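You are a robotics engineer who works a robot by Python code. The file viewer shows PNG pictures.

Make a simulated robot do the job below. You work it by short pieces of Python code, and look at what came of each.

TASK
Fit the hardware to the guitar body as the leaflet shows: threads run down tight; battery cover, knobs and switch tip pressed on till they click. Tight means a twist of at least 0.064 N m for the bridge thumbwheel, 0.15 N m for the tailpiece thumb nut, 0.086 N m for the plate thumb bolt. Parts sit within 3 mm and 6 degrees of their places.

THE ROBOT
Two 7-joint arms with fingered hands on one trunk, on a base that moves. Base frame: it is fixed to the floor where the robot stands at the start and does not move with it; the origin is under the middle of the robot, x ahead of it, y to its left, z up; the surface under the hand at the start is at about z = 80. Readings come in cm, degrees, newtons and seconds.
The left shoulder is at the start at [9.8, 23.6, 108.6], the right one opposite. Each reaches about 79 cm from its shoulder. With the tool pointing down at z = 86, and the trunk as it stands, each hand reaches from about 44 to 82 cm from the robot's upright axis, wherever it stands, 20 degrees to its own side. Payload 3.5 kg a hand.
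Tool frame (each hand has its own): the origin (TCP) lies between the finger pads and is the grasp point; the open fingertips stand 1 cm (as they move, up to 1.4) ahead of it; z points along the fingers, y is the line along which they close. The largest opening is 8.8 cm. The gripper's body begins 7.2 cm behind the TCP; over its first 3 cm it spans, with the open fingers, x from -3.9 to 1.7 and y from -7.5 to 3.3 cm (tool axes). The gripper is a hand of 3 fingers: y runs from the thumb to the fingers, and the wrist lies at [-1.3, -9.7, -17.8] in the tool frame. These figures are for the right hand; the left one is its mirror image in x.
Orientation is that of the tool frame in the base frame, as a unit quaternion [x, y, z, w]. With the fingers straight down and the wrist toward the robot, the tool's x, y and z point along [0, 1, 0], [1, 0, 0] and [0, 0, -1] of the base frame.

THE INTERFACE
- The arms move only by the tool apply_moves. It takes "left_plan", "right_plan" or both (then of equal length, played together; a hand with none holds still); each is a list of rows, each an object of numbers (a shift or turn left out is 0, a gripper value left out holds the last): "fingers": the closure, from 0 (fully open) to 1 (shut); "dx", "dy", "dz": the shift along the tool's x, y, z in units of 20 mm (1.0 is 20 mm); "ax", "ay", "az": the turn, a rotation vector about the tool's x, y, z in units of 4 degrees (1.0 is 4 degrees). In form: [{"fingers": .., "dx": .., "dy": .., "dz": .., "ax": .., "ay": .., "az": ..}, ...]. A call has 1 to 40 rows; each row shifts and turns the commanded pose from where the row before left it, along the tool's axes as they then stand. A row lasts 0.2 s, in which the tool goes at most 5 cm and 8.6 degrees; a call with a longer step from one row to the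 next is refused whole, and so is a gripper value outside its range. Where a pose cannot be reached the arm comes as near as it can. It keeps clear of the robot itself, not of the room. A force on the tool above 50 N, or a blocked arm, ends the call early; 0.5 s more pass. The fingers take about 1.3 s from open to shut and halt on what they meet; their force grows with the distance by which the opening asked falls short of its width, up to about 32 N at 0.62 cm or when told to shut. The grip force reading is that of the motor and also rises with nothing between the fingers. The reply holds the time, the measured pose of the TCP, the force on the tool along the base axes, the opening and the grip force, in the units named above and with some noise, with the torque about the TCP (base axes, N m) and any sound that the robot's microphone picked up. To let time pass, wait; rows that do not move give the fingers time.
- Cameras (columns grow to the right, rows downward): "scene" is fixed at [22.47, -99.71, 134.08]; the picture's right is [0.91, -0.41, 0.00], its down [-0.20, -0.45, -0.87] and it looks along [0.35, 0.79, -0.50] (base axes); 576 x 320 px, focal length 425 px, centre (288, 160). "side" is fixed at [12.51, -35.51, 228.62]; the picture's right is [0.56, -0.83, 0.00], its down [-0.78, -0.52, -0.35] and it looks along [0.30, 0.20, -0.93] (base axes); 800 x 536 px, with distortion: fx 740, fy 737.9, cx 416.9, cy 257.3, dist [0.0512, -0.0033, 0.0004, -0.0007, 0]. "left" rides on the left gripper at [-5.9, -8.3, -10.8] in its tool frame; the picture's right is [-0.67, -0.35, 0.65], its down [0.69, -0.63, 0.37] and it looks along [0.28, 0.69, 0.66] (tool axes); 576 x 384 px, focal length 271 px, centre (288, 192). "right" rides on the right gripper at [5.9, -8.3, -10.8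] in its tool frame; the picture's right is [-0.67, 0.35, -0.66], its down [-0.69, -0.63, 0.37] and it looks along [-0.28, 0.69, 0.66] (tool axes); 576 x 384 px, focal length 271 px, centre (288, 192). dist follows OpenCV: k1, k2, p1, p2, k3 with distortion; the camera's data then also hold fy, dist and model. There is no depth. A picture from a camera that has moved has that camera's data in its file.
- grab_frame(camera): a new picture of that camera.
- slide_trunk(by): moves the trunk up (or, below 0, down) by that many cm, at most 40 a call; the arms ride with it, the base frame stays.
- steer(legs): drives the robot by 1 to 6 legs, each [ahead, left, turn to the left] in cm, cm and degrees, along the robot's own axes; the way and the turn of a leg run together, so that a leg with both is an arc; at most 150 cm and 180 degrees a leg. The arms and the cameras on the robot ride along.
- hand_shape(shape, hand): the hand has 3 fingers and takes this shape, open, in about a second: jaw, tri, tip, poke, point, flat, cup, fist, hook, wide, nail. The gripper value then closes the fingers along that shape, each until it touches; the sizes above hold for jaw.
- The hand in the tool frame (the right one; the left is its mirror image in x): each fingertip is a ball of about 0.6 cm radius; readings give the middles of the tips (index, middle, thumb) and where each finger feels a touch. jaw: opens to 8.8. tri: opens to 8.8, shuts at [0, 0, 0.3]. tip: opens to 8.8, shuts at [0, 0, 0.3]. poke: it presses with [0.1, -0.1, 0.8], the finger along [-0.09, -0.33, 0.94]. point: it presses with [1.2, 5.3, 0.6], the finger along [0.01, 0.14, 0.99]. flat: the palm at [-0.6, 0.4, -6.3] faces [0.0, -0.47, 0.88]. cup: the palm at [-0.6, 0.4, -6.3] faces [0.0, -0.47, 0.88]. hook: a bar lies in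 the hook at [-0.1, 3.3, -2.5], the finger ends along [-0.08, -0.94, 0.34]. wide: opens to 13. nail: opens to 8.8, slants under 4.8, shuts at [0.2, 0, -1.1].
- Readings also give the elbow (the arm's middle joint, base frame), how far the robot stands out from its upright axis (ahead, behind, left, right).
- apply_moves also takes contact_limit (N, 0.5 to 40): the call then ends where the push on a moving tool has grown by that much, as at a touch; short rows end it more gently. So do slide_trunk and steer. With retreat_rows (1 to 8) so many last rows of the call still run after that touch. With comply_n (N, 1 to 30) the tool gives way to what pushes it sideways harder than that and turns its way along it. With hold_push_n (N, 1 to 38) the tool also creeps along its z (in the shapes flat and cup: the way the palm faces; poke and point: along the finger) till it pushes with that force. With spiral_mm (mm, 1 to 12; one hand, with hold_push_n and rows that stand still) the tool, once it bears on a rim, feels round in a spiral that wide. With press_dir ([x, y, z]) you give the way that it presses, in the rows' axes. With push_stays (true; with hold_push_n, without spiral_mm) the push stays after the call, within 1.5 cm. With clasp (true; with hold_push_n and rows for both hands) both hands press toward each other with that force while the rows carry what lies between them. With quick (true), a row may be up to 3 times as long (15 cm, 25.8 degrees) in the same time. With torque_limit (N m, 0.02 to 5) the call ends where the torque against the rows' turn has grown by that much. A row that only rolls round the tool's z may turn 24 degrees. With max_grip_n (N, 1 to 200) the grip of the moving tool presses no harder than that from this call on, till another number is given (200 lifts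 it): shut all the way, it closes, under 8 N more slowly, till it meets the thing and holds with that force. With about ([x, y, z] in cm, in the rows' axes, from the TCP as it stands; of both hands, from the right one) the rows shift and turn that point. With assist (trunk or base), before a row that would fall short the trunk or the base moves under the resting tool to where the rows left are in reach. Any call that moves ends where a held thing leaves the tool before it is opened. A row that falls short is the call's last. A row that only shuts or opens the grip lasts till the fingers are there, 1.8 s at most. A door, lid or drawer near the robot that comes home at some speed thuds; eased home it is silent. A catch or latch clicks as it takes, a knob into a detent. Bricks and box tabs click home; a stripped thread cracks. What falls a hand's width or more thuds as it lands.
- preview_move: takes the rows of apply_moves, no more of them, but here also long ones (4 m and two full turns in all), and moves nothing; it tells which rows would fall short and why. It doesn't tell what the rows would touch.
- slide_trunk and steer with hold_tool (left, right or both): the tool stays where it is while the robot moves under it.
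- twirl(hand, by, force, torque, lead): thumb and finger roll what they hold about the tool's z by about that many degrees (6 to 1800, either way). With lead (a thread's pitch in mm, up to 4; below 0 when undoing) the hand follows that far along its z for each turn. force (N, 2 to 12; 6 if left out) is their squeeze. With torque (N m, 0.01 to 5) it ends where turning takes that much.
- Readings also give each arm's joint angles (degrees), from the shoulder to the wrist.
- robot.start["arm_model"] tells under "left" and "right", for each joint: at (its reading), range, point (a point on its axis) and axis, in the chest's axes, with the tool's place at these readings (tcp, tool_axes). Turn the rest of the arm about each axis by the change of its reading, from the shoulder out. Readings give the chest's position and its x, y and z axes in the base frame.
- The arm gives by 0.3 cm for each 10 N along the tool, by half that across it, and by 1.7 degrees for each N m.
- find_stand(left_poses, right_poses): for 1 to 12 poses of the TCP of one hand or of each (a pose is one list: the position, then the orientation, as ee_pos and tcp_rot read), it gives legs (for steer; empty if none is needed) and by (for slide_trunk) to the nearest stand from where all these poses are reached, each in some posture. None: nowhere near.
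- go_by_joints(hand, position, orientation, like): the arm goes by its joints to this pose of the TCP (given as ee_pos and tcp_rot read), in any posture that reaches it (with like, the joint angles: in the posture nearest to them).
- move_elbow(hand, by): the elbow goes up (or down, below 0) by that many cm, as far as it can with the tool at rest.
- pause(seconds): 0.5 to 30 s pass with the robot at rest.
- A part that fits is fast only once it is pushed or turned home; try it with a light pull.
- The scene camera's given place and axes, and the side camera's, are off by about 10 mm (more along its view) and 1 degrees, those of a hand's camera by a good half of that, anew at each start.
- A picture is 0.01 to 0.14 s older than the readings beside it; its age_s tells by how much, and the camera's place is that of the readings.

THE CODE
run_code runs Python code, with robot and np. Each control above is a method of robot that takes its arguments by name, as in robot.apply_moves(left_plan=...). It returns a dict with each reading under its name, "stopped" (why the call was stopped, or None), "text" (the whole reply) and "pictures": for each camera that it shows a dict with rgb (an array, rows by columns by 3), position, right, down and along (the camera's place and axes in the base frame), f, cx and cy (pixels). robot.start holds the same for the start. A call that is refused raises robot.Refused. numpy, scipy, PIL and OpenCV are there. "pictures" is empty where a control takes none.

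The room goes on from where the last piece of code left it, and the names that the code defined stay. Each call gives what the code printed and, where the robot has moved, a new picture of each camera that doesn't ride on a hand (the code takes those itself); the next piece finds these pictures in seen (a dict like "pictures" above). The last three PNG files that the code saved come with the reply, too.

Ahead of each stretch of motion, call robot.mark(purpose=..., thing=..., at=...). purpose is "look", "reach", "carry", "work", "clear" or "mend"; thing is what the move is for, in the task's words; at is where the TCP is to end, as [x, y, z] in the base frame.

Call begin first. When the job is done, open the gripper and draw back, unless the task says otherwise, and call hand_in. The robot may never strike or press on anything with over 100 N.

Request:
begin()

```text
The code runs in /workdir/runs/start0.
time_s: 0.0
left_ee_pos: [52.96, 18.53, 104.95]
left_tcp_rot: [0.707, 0.707, 0.001, 0.0]
left_contact_force: [-0.4, -0.3, 0.1]
left_wrist_torque: [0.0, 0.0, 0.04]
left_gripper_width: 8.77
left_finger_force: 0.0
left_shape: jaw
left_fingertips: [[-0.46, 4.87, 0.15], [0.85, 5.04, 0.36], [-0.04, -5.03, 0.13]]
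left_joint angles: [79.4, 58.4, -28.1, 115.8, 114.0, -136.7, 109.7]
left_elbow: [33.69, 42.25, 107.25]
right_ee_pos: [48.2, -18.31, 113.24]
right_tcp_rot: [0.707, 0.707, -0.001, 0.0]
right_contact_force: [0.1, -0.4, -0.6]
right_wrist_torque: [0.01, 0.04, -0.02]
right_gripper_width: 8.76
right_finger_force: 0.0
right_shape: jaw
right_fingertips: [[0.48, 4.88, 0.22], [-0.88, 5.0, 0.32], [0.0, -5.08, 0.11]]
right_joint angles: [122.4, 79.8, -69.3, 117.1, -123.5, 107.4, -148.0]
right_elbow: [26.01, -44.88, 123.45]
trunk travel left (down, up): [-16.4, 29.0]
robot x, y, heading: [-0.36, -0.23, -0.1]
stands out: [59.3, 23.1, 49.5, 50.9]
chest position: [4.04, 0.04, 108.2]
chest axes: [[0.9745, 0.0, -0.2242], [0.0, 1.0, 0.0001], [0.2242, -0.0001, 0.9745]]
at 0 s; pictures: scene, side
```

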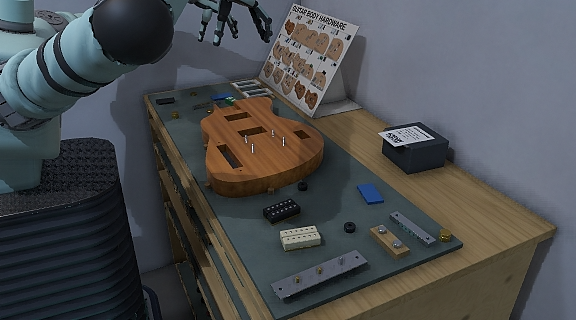

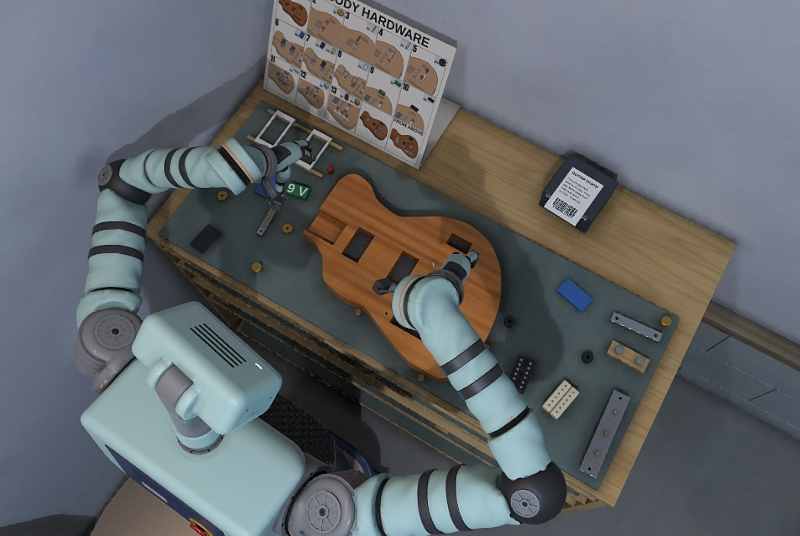

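```python
from PIL import Image
import os, json
print(os.getcwd(), os.listdir('.'))
print(robot.start.keys())
print(robot.start['arm_model'])
P={}
for c in ['scene','side','left','right']:
    r=robot.grab_frame(camera=c)
    P[c]=r['pictures'][c]
    print(c,{k:v for k,v in P[c].items() if k!='rgb'})
def save(a,name,box=None,s=2):
    im=Image.fromarray(a)
    if box: im=im.crop(box)
    im=im.resize((int(im.width*s),int(im.height*s)),Image.BICUBIC)
    im.save(name)
save(P['side']['rgb'],'a.png',(250,0,470,180),6)
save(P['left']['rgb'],'l.png',None,2)
save(P['right']['rgb'],'r.png',None,2)
```

```text
/workdir/runs/start0 ['now.json', '.link', '.new', '.mark', '.shown', 'printed.txt', 'pics']
dict_keys(['stopped', 'text', 'time_s', 'left_ee_pos', 'left_tcp_rot', 'left_contact_force', 'left_wrist_torque', 'left_gripper_width', 'left_finger_force', 'left_shape', 'left_fingertips', 'left_joint angles', 'left_elbow', 'right_ee_pos', 'right_tcp_rot', 'right_contact_force', 'right_wrist_torque', 'right_gripper_width', 'right_finger_force', 'right_shape', 'right_fingertips', 'right_joint angles', 'right_elbow', 'trunk travel left (down, up)', 'robot x, y, heading', 'stands out', 'chest position', 'chest axes', 'pictures', 'arm_model'])
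{'left': {'at': [79.43, 58.36, -28.14, 115.77, 114.0, -136.69, 109.72], 'range': [[-66.0, 170.0], [-23.0, 147.0], [-147.0, 147.0], [2.0, 144.0], [-164.0, 164.0], [-164.0, 164.0], [-172.0, 172.0]], 'point': [[3.57, 17.31, 0.05], [5.52, 23.57, 1.61], [12.2, 29.62, 2.2], [29.14, 42.06, 5.52], [32.53, 35.65, 11.79], [34.41, 19.86, 22.98], [38.63, 19.87, 19.45]], 'axis': [[0.0011, -0.9554, -0.2955], [0.1799, -0.2904, 0.9398], [-0.7398, -0.6697, -0.0654], [0.4869, -0.4657, -0.739], [-0.0967, 0.8121, -0.5754], [-0.9066, 0.292, -0.3048], [-0.7676, -0.001, 0.641]], 'slides': [False, False, False, False, False, False, False], 'tcp': [47.88, 18.62, 7.86], 'tool_axes': [[-0.0006, 1.0, 0.0009], [0.9739, 0.0003, 0.2272], [0.2272, 0.001, -0.9738]]}, 'right': {'at': [122.36, 79.75, -69.33, 117.08, -123.48, 107.39, -147.98], 'range': [[-66.0, 170.0], [-23.0, 147.0], [-147.0, 147.0], [2.0, 144.0], [-164.0, 164.0], [-164.0, 164.0], [-172.0, 172.0]], 'point': [[3.57, -17.29, 0.05], [5.24, -23.13, 2.98], [8.74, -30.13, 7.49], [18.37, -44.64, 19.71], [22.58, -37.44, 24.43], [27.99, -19.65, 30.12], [32.21, -19.65, 26.59]], 'axis': [[-0.0011, -0.9553, 0.2956], [0.5383, -0.2497, -0.8049], [0.3873, -0.775, 0.4994], [-0.7678, 0.0287, 0.64], [0.2781, 0.9149, 0.2925], [0.0889, 0.7347, -0.6726], [0.7669, 0.0005, -0.6417]], 'slides': [False, False, False, False, False, False, False], 'tcp': [41.45, -18.37, 14.99], 'tool_axes': [[0.0, 1.0, 0.0007], [0.9741, -0.0001, 0.2263], [0.2263, 0.0007, -0.9741]]}}
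scene {'position': array([ 22.47, -99.71, 134.08]), 'right': array([ 0.9127, -0.4086,  0.    ]), 'down': array([-0.203 , -0.4534, -0.8679]), 'along': array([ 0.3546,  0.7921, -0.4968]), 'f': 424.9, 'cx': 288.0, 'cy': 160.0, 'age_s': 0.035}
side {'position': array([ 12.51, -35.51, 228.62]), 'right': array([ 0.5561, -0.8311,  0.    ]), 'down': array([-0.777 , -0.5198, -0.355 ]), 'along': array([ 0.2951,  0.1974, -0.9349]), 'f': 740.0, 'cx': 416.9, 'cy': 257.3, 'fy': 737.9, 'dist': array([ 0.0512, -0.0033,  0.0004, -0.0007,  0.    ]), 'model': 'radial', 'age_s': 0.036}
left {'position': array([ 44.57,  12.8 , 115.65]), 'right': array([-0.3485, -0.6696, -0.6558]), 'down': array([-0.6307,  0.6852, -0.3645]), 'along': array([ 0.6934,  0.2865, -0.6611]), 'f': 270.6, 'cx': 288.0, 'cy': 192.0, 'age_s': 0.05}
right {'position': array([ 39.95, -12.59, 124.24]), 'right': array([ 0.3489, -0.6715,  0.6538]), 'down': array([-0.6317, -0.6838, -0.3653]), 'along': array([ 0.6923, -0.2856, -0.6627]), 'f': 270.6, 'cx': 288.0, 'cy': 192.0, 'age_s': 0.025}
at 0 s; pictures: a.png, l.png, r.png
```

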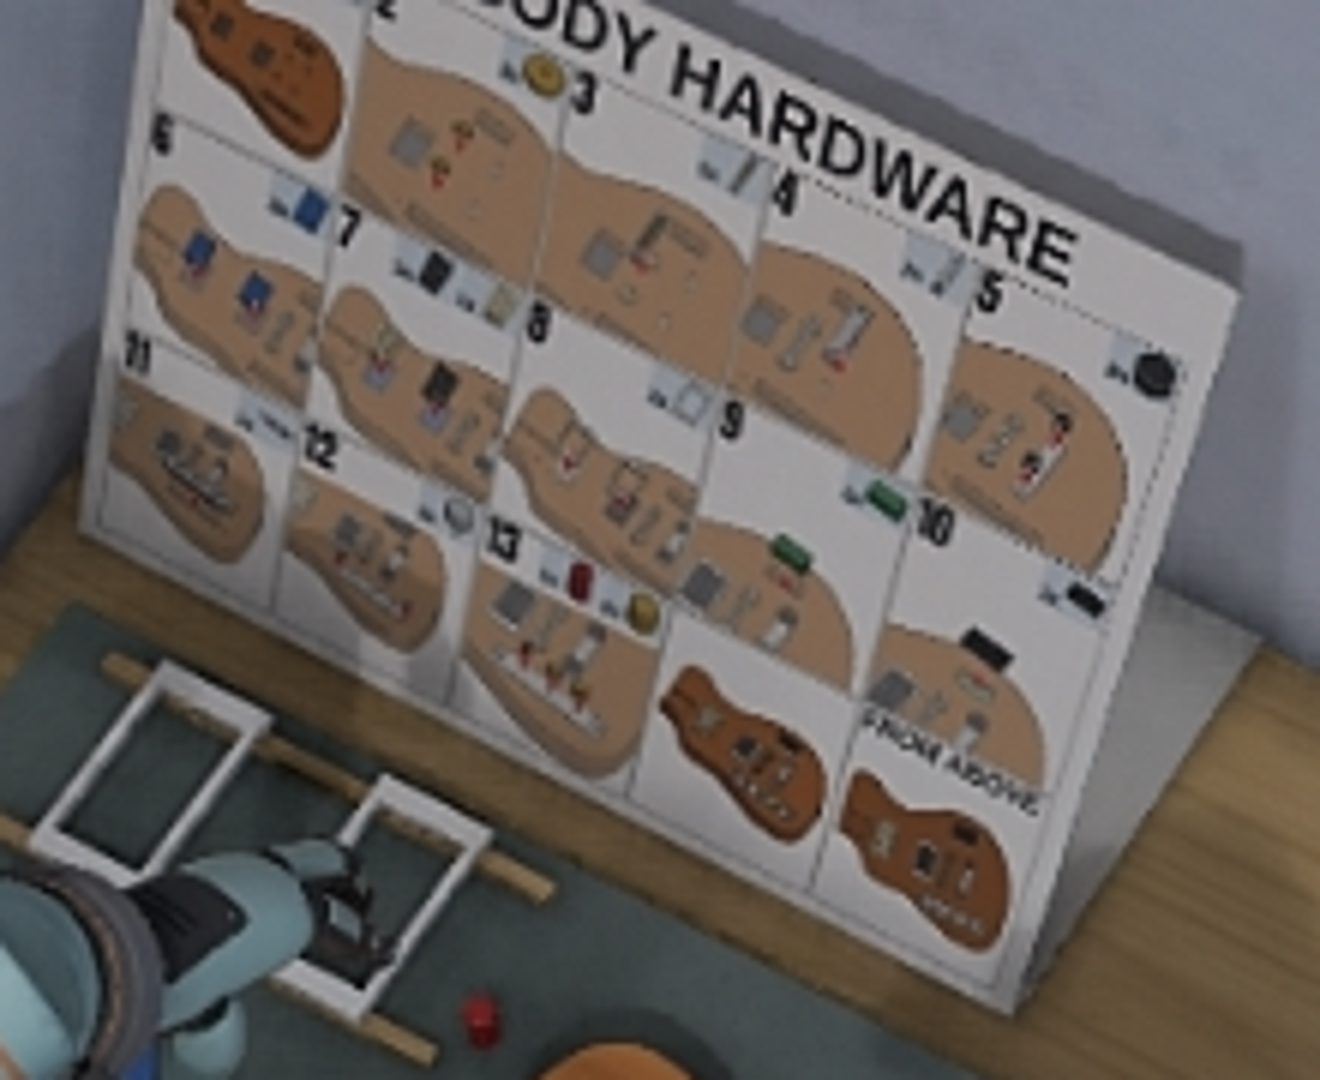

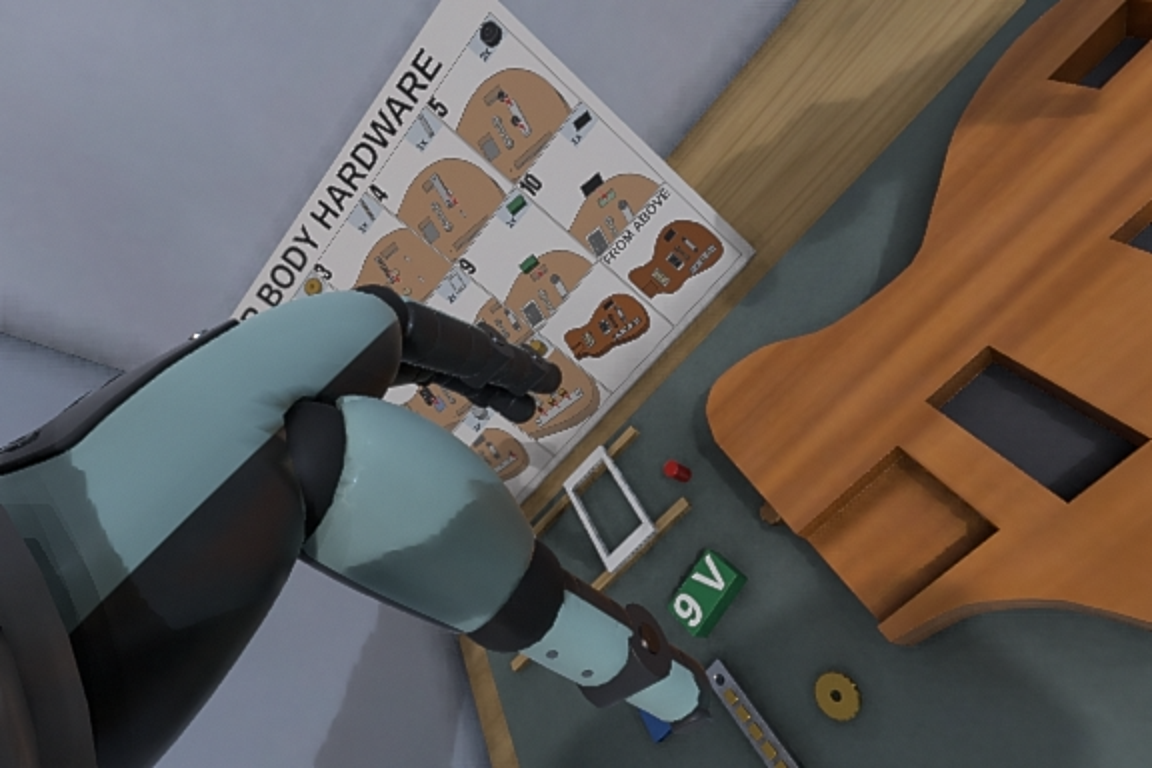

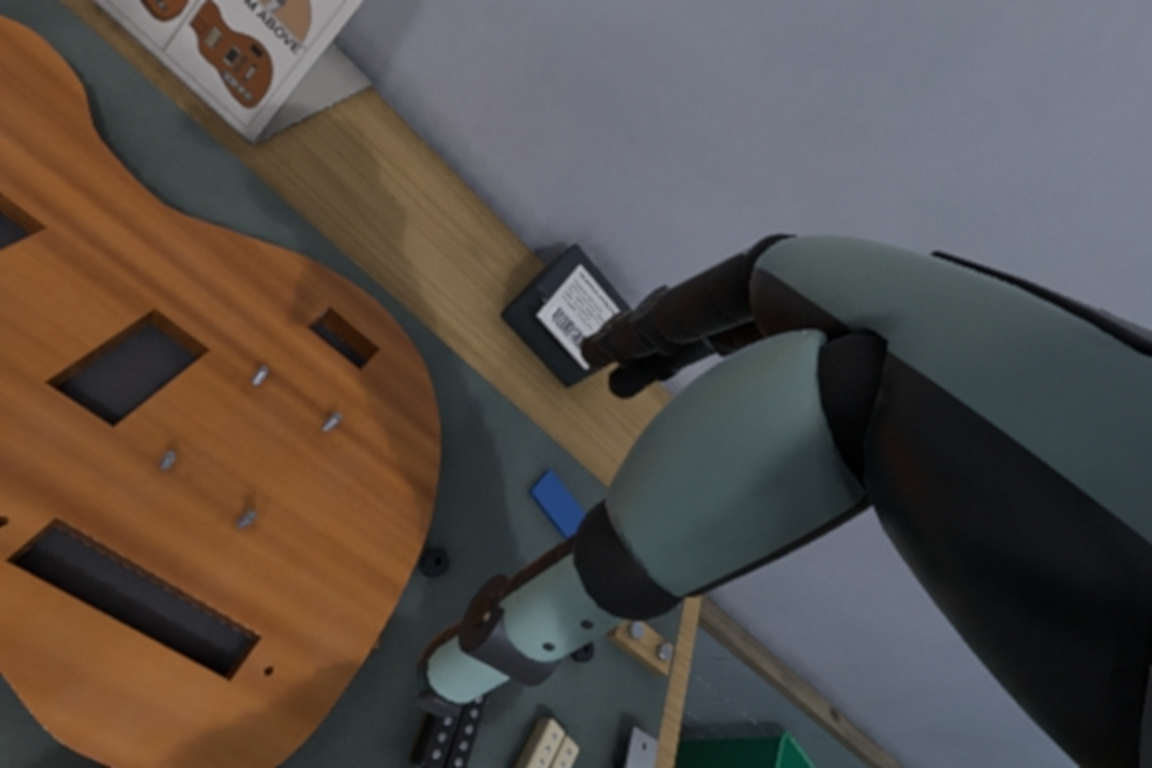

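```python
import cv2
from scipy.spatial.transform import Rotation as Rot
def grab(c,n=1):
    acc=None
    for i in range(n):
        r=robot.grab_frame(camera=c)
        p=r['pictures'][c]
        a=p['rgb'].astype(np.float32)
        acc=a if acc is None else acc+a
    p=dict(p); p['rgb']=np.clip(acc/n,0,255).astype(np.uint8); p['r']={k:v for k,v in r.items() if k!='pictures'}
    return p
P0={c:grab(c,6) for c in ['scene','side','left','right']}
print(P0['side']['r']['text'])
def save(a,name,box=None,s=2,gain=1.0,grid=0):
    if isinstance(a,dict): a=a['rgb']
    a=np.clip(255*(a/255.)**(1/gain),0,255).astype(np.uint8)
    im=Image.fromarray(a)
    if box: im=im.crop(box)
    else: box=(0,0,im.width,im.height)
    im=im.resize((int(im.width*s),int(im.height*s)),Image.BICUBIC)
    if grid:
        from PIL import ImageDraw
        d=ImageDraw.Draw(im)
        for u in range((box[0]//grid+1)*grid,box[2],grid):
            x=(u+0.5-box[0])*s; d.line([(x,0),(x,8)],fill=(255,255,0)); d.text((x+2,8),str(u),fill=(255,255,0))
        for v in range((box[1]//grid+1)*grid,box[3],grid):
            y=(v+0.5-box[1])*s; d.line([(0,y),(8,y)],fill=(255,255,0)); d.text((10,y-4),str(v),fill=(255,255,0))
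    im.save(name)
save(P0['side'],'a.png',(140,90,400,330),5,1.3,20)
save(P0['side'],'b.png',(470,260,700,500),5,1.3,20)
save(P0['scene'],'c.png',(130,0,480,320),4,1.3,20)
```

```text
taken
at 0 s; pictures: a.png, b.png, c.png
```

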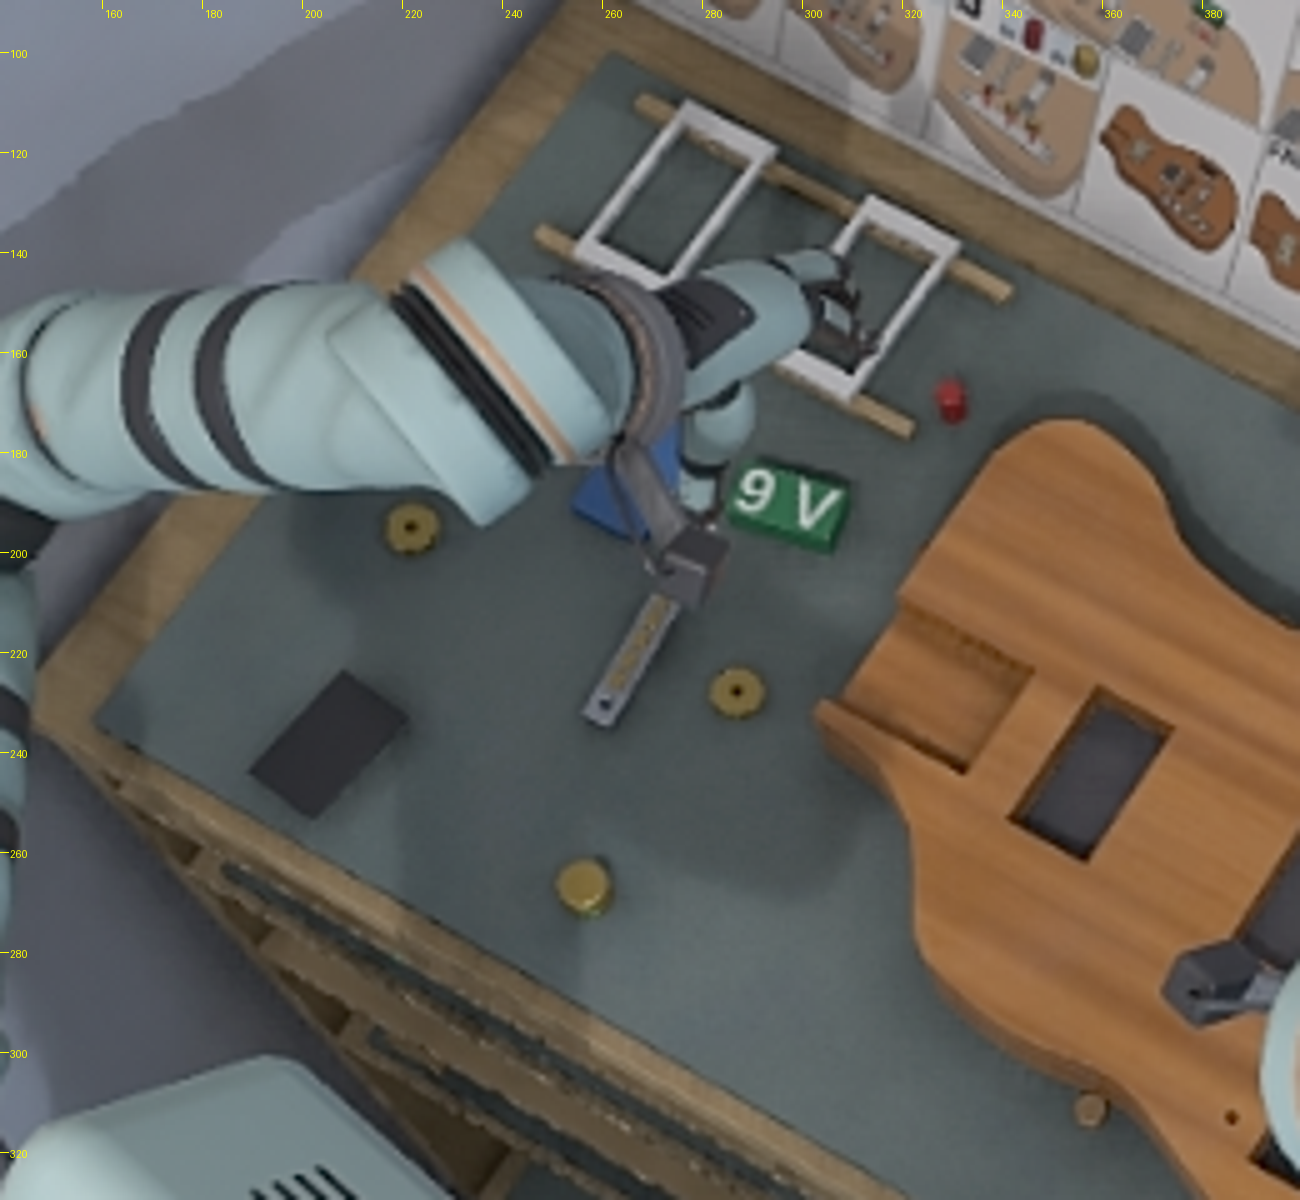

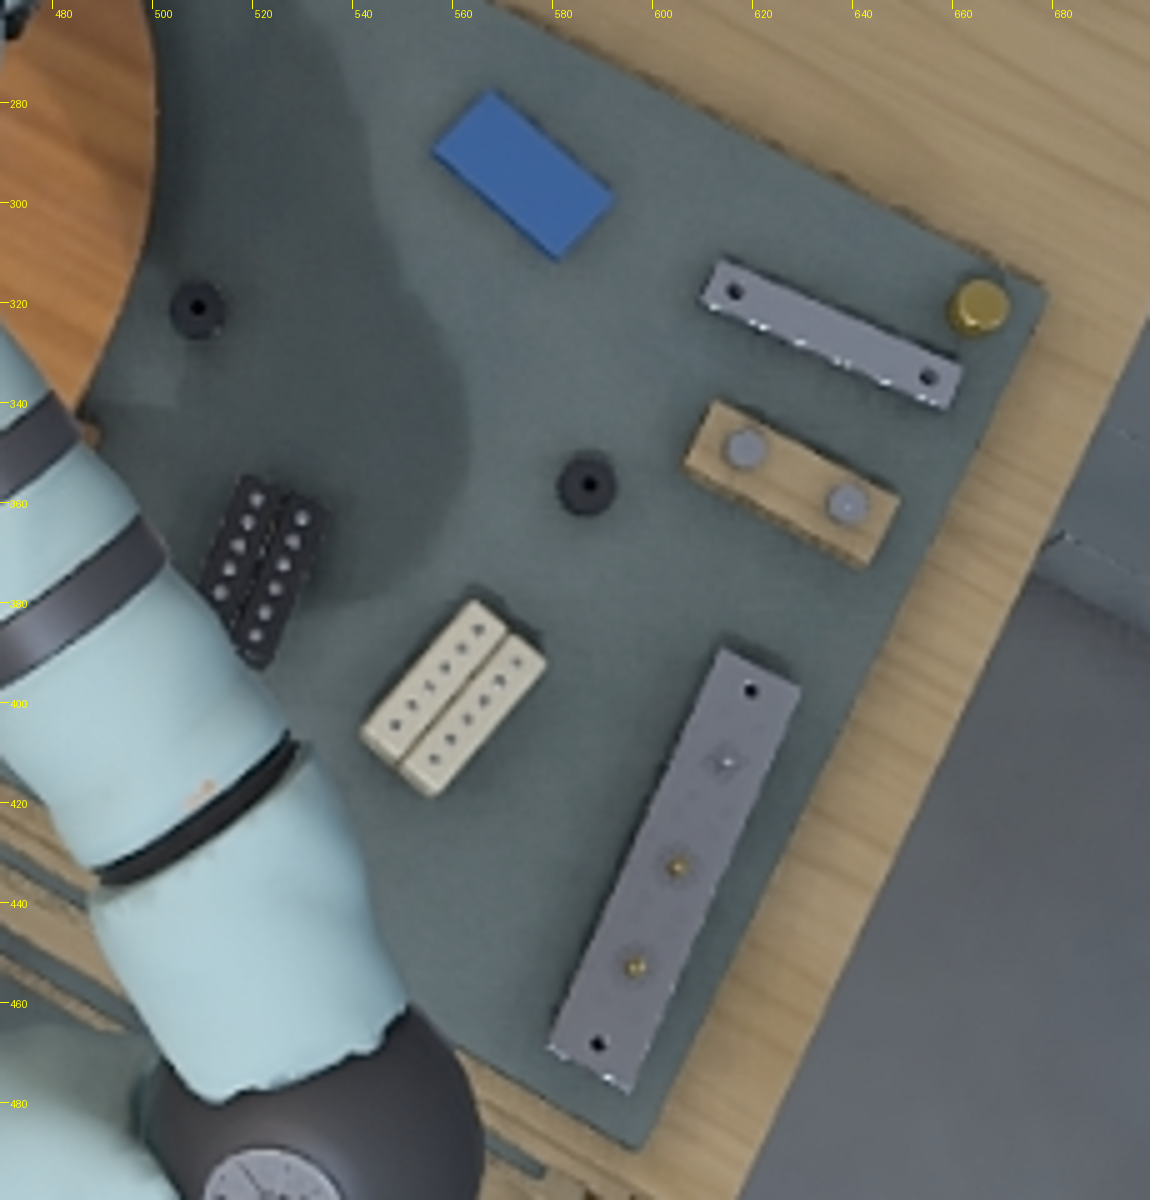

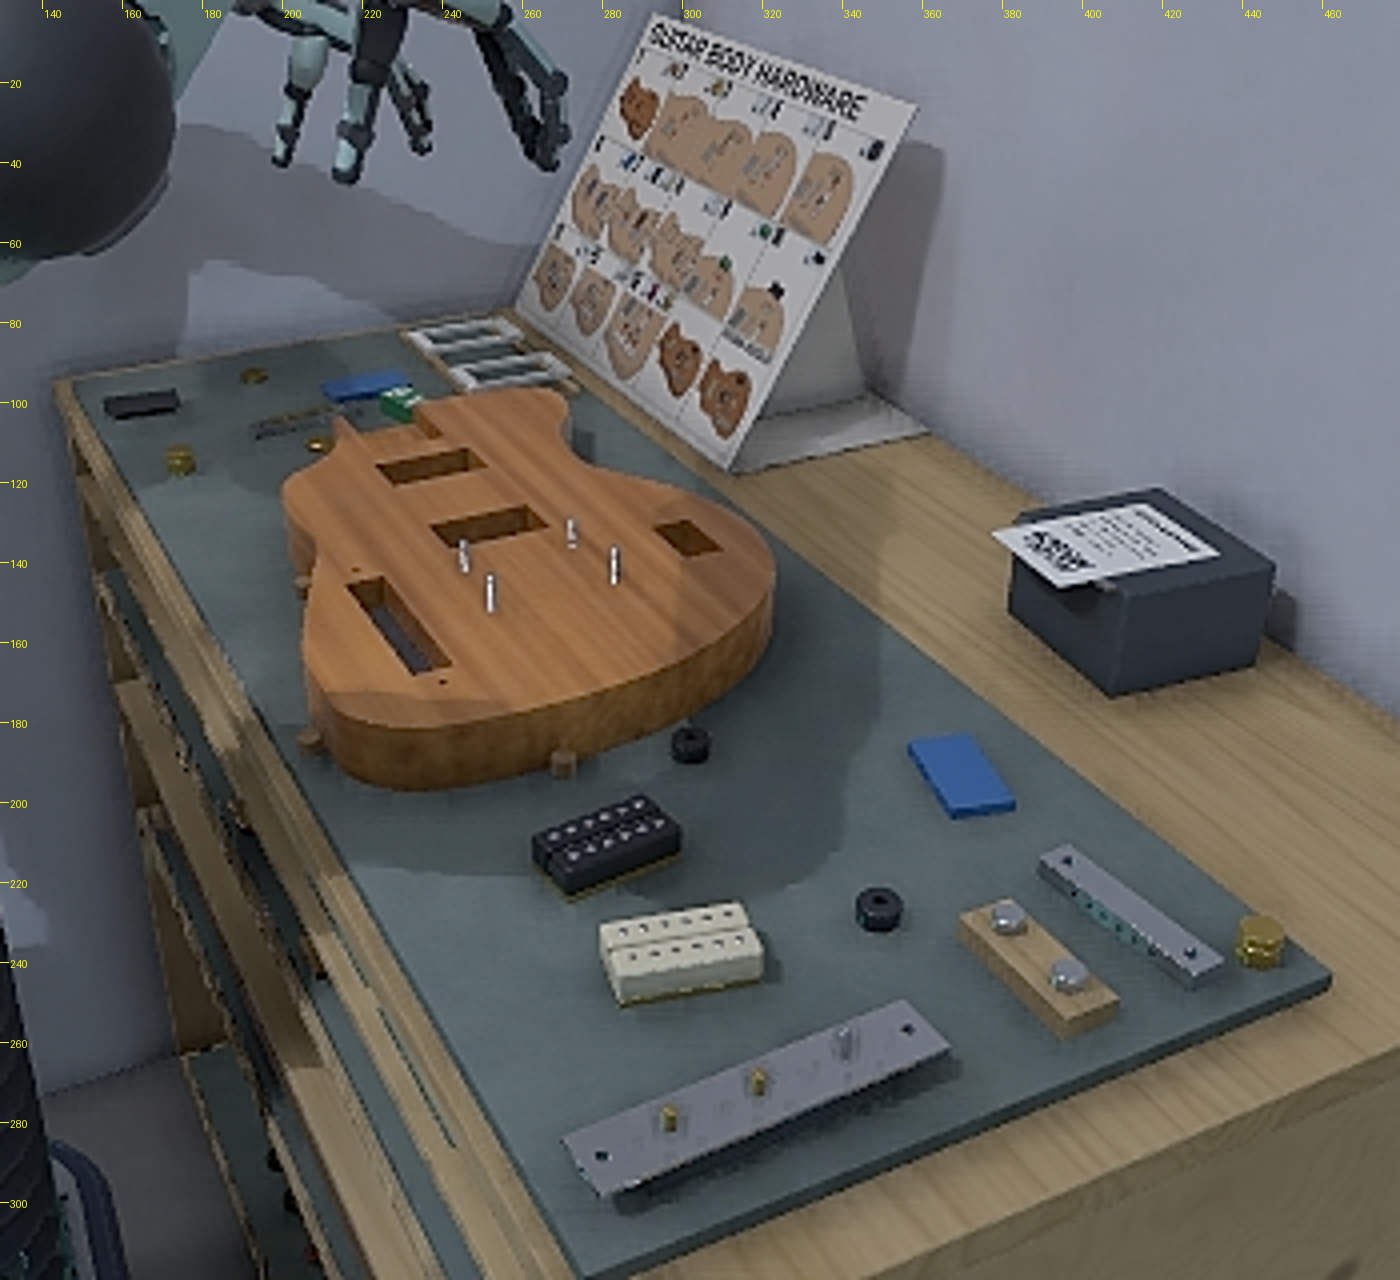

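```python
def proj(p,X):
    X=np.atleast_2d(np.asarray(X,float))-p['position']
    x=X@p['right']/(X@p['along']); y=X@p['down']/(X@p['along'])
    if 'dist' in p:
        k1,k2,p1,p2,k3=p['dist']; r2=x*x+y*y; f=1+k1*r2+k2*r2*r2+k3*r2**3
        x,y=x*f+2*p1*x*y+p2*(r2+2*x*x), y*f+p1*(r2+2*y*y)+2*p2*x*y
    return np.stack([p['cx']+p['f']*x-0.5,p['cy']+p.get('fy',p['f'])*y-0.5],-1)
def ray(p,uv):
    u,v=uv
    x=(u+0.5-p['cx'])/p['f']; y=(v+0.5-p['cy'])/p.get('fy',p['f'])
    if 'dist' in p:
        k1,k2,p1,p2,k3=p['dist']; x0,y0=x,y
        for i in range(10):
            r2=x*x+y*y; f=1+k1*r2+k2*r2*r2+k3*r2**3
            x,y=(x0-2*p1*x*y-p2*(r2+2*x*x))/f,(y0-p1*(r2+2*y*y)-2*p2*x*y)/f
    d=x*p['right']+y*p['down']+p['along']
    return d/np.linalg.norm(d)
def bp(p,uv,z):
    d=ray(p,uv); return p['position']+d*(z-p['position'][2])/d[2]
def tri(obs):
    A=np.zeros((3,3)); b=np.zeros(3)
    for p,uv in obs:
        d=ray(p,uv); M=np.eye(3)-np.outer(d,d); A+=M; b+=M@p['position']
    X=np.linalg.solve(A,b)
    return X,[np.round(proj(p,X)[0]-uv,1) for p,uv in obs]
def plane(p,o,ex,ey,w,h,res):
    us,vs=np.meshgrid(np.arange(int(w*res))/res,np.arange(int(h*res))/res)
    X=np.asarray(o)+us[...,None]*np.asarray(ex)+vs[...,None]*np.asarray(ey)
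    uv=proj(p,X.reshape(-1,3)).reshape(us.shape+(2,)).astype(np.float32)
    return cv2.remap(p['rgb'],uv[...,0],uv[...,1],cv2.INTER_CUBIC)
np.set_printoptions(precision=2,suppress=True,linewidth=160)
TR=tri([(P0['side'],(456.5,40.5)),(P0['scene'],(358.5,25.5))]);print(TR)
BR=tri([(P0['side'],(418.8,168.5)),(P0['scene'],(312,116.8)),(P0['left'],(377,127)),(P0['right'],(126,70.5))]);print(BR)
BL=tri([(P0['side'],(263,88)),(P0['scene'],(257.5,76.5))]);print(BL)
ex=BR[0]-BL[0]; W=np.linalg.norm(ex); ex/=W; ey=BR[0]-TR[0]; H=np.linalg.norm(ey); ey/=H
print(W,H,ex,ey)
o=BL[0]-ey*H
save(plane(P0['side'],o-2*ex-2*ey,ex,ey,W+4,H+4,36),'a.png',None,1,1.3)
save(plane(P0['left'],o-2*ex-2*ey,ex,ey,W+4,H+4,36),'b.png',None,1,1.3)
```

```text
(array([ 94.13,   9.33, 105.97]), [array([ 0.7, -0.5]), array([-0.5,  0.2])])
(array([78.26,  8.02, 79.57]), [array([-0.7, -3.5]), array([-2.3,  1.4]), array([-0.2, -2.6]), array([1.6, 2.6])])
(array([75.43, 48.9 , 80.46]), [array([ 2.9, -2.6]), array([-2.2,  0.7])])
40.983060856336046 30.836738189051786 [ 0.07 -1.   -0.02] [-0.51 -0.04 -0.86]
at 0 s; pictures: a.png, b.png
```

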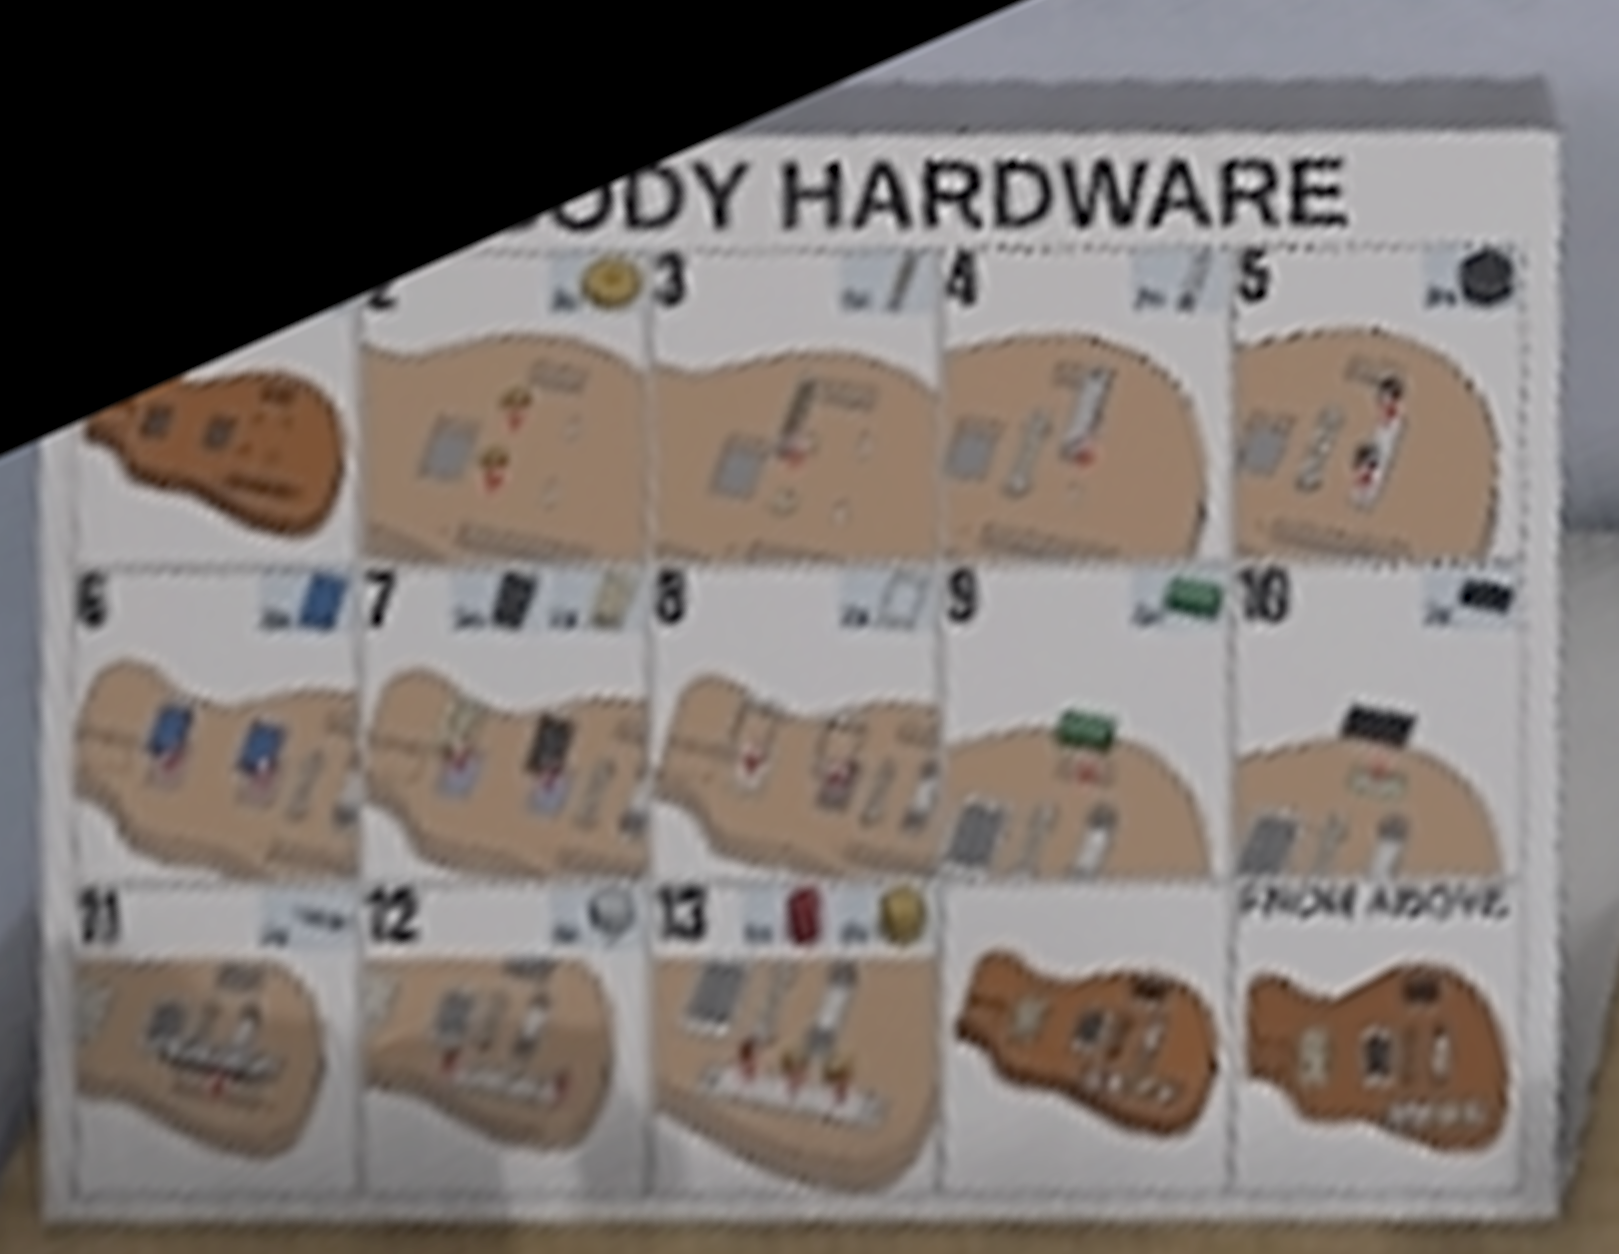

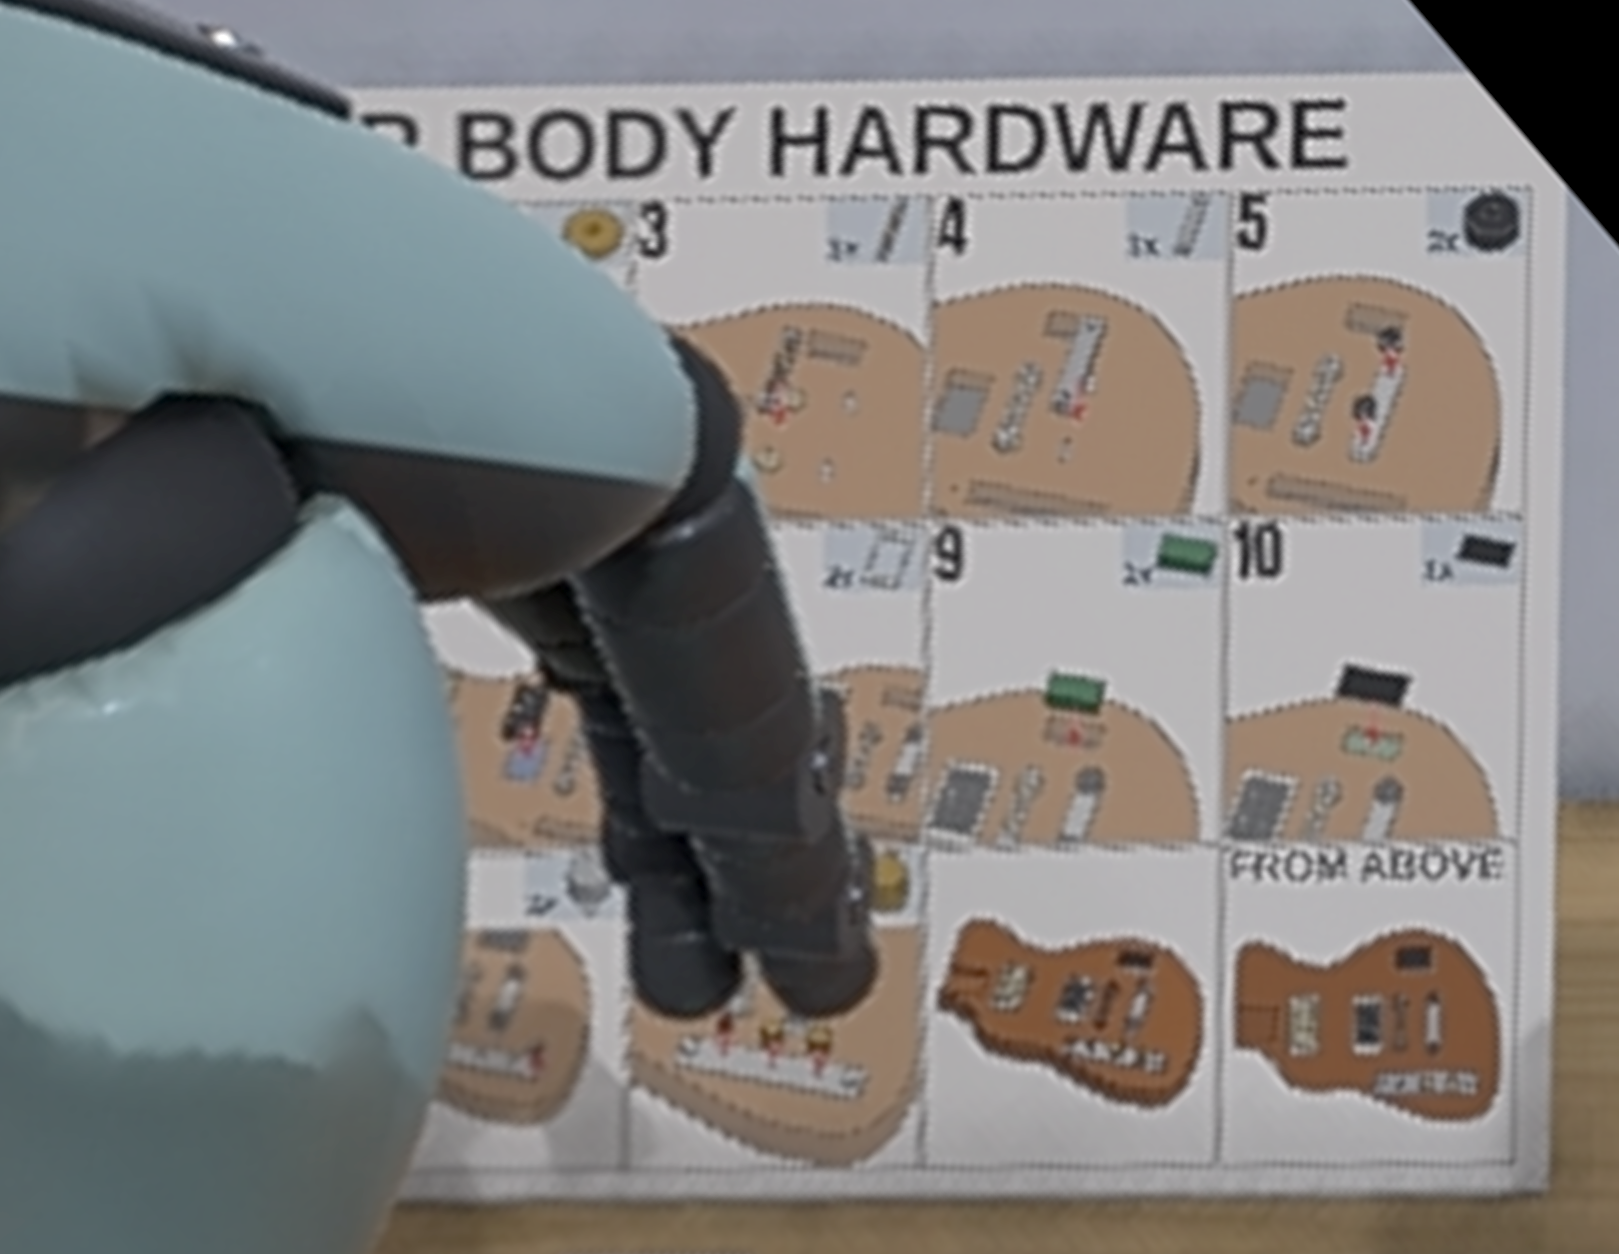

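```python
save(P0['side'],'a.png',(290,160,520,390),6,1.3,10)
save(P0['scene'],'b.png',(190,85,340,205),9,1.3,10)
save(P0['right'],'c.png',(0,80,240,384),5,1.3,10)
```

```text
at 0 s; pictures: a.png, b.png, c.png
```

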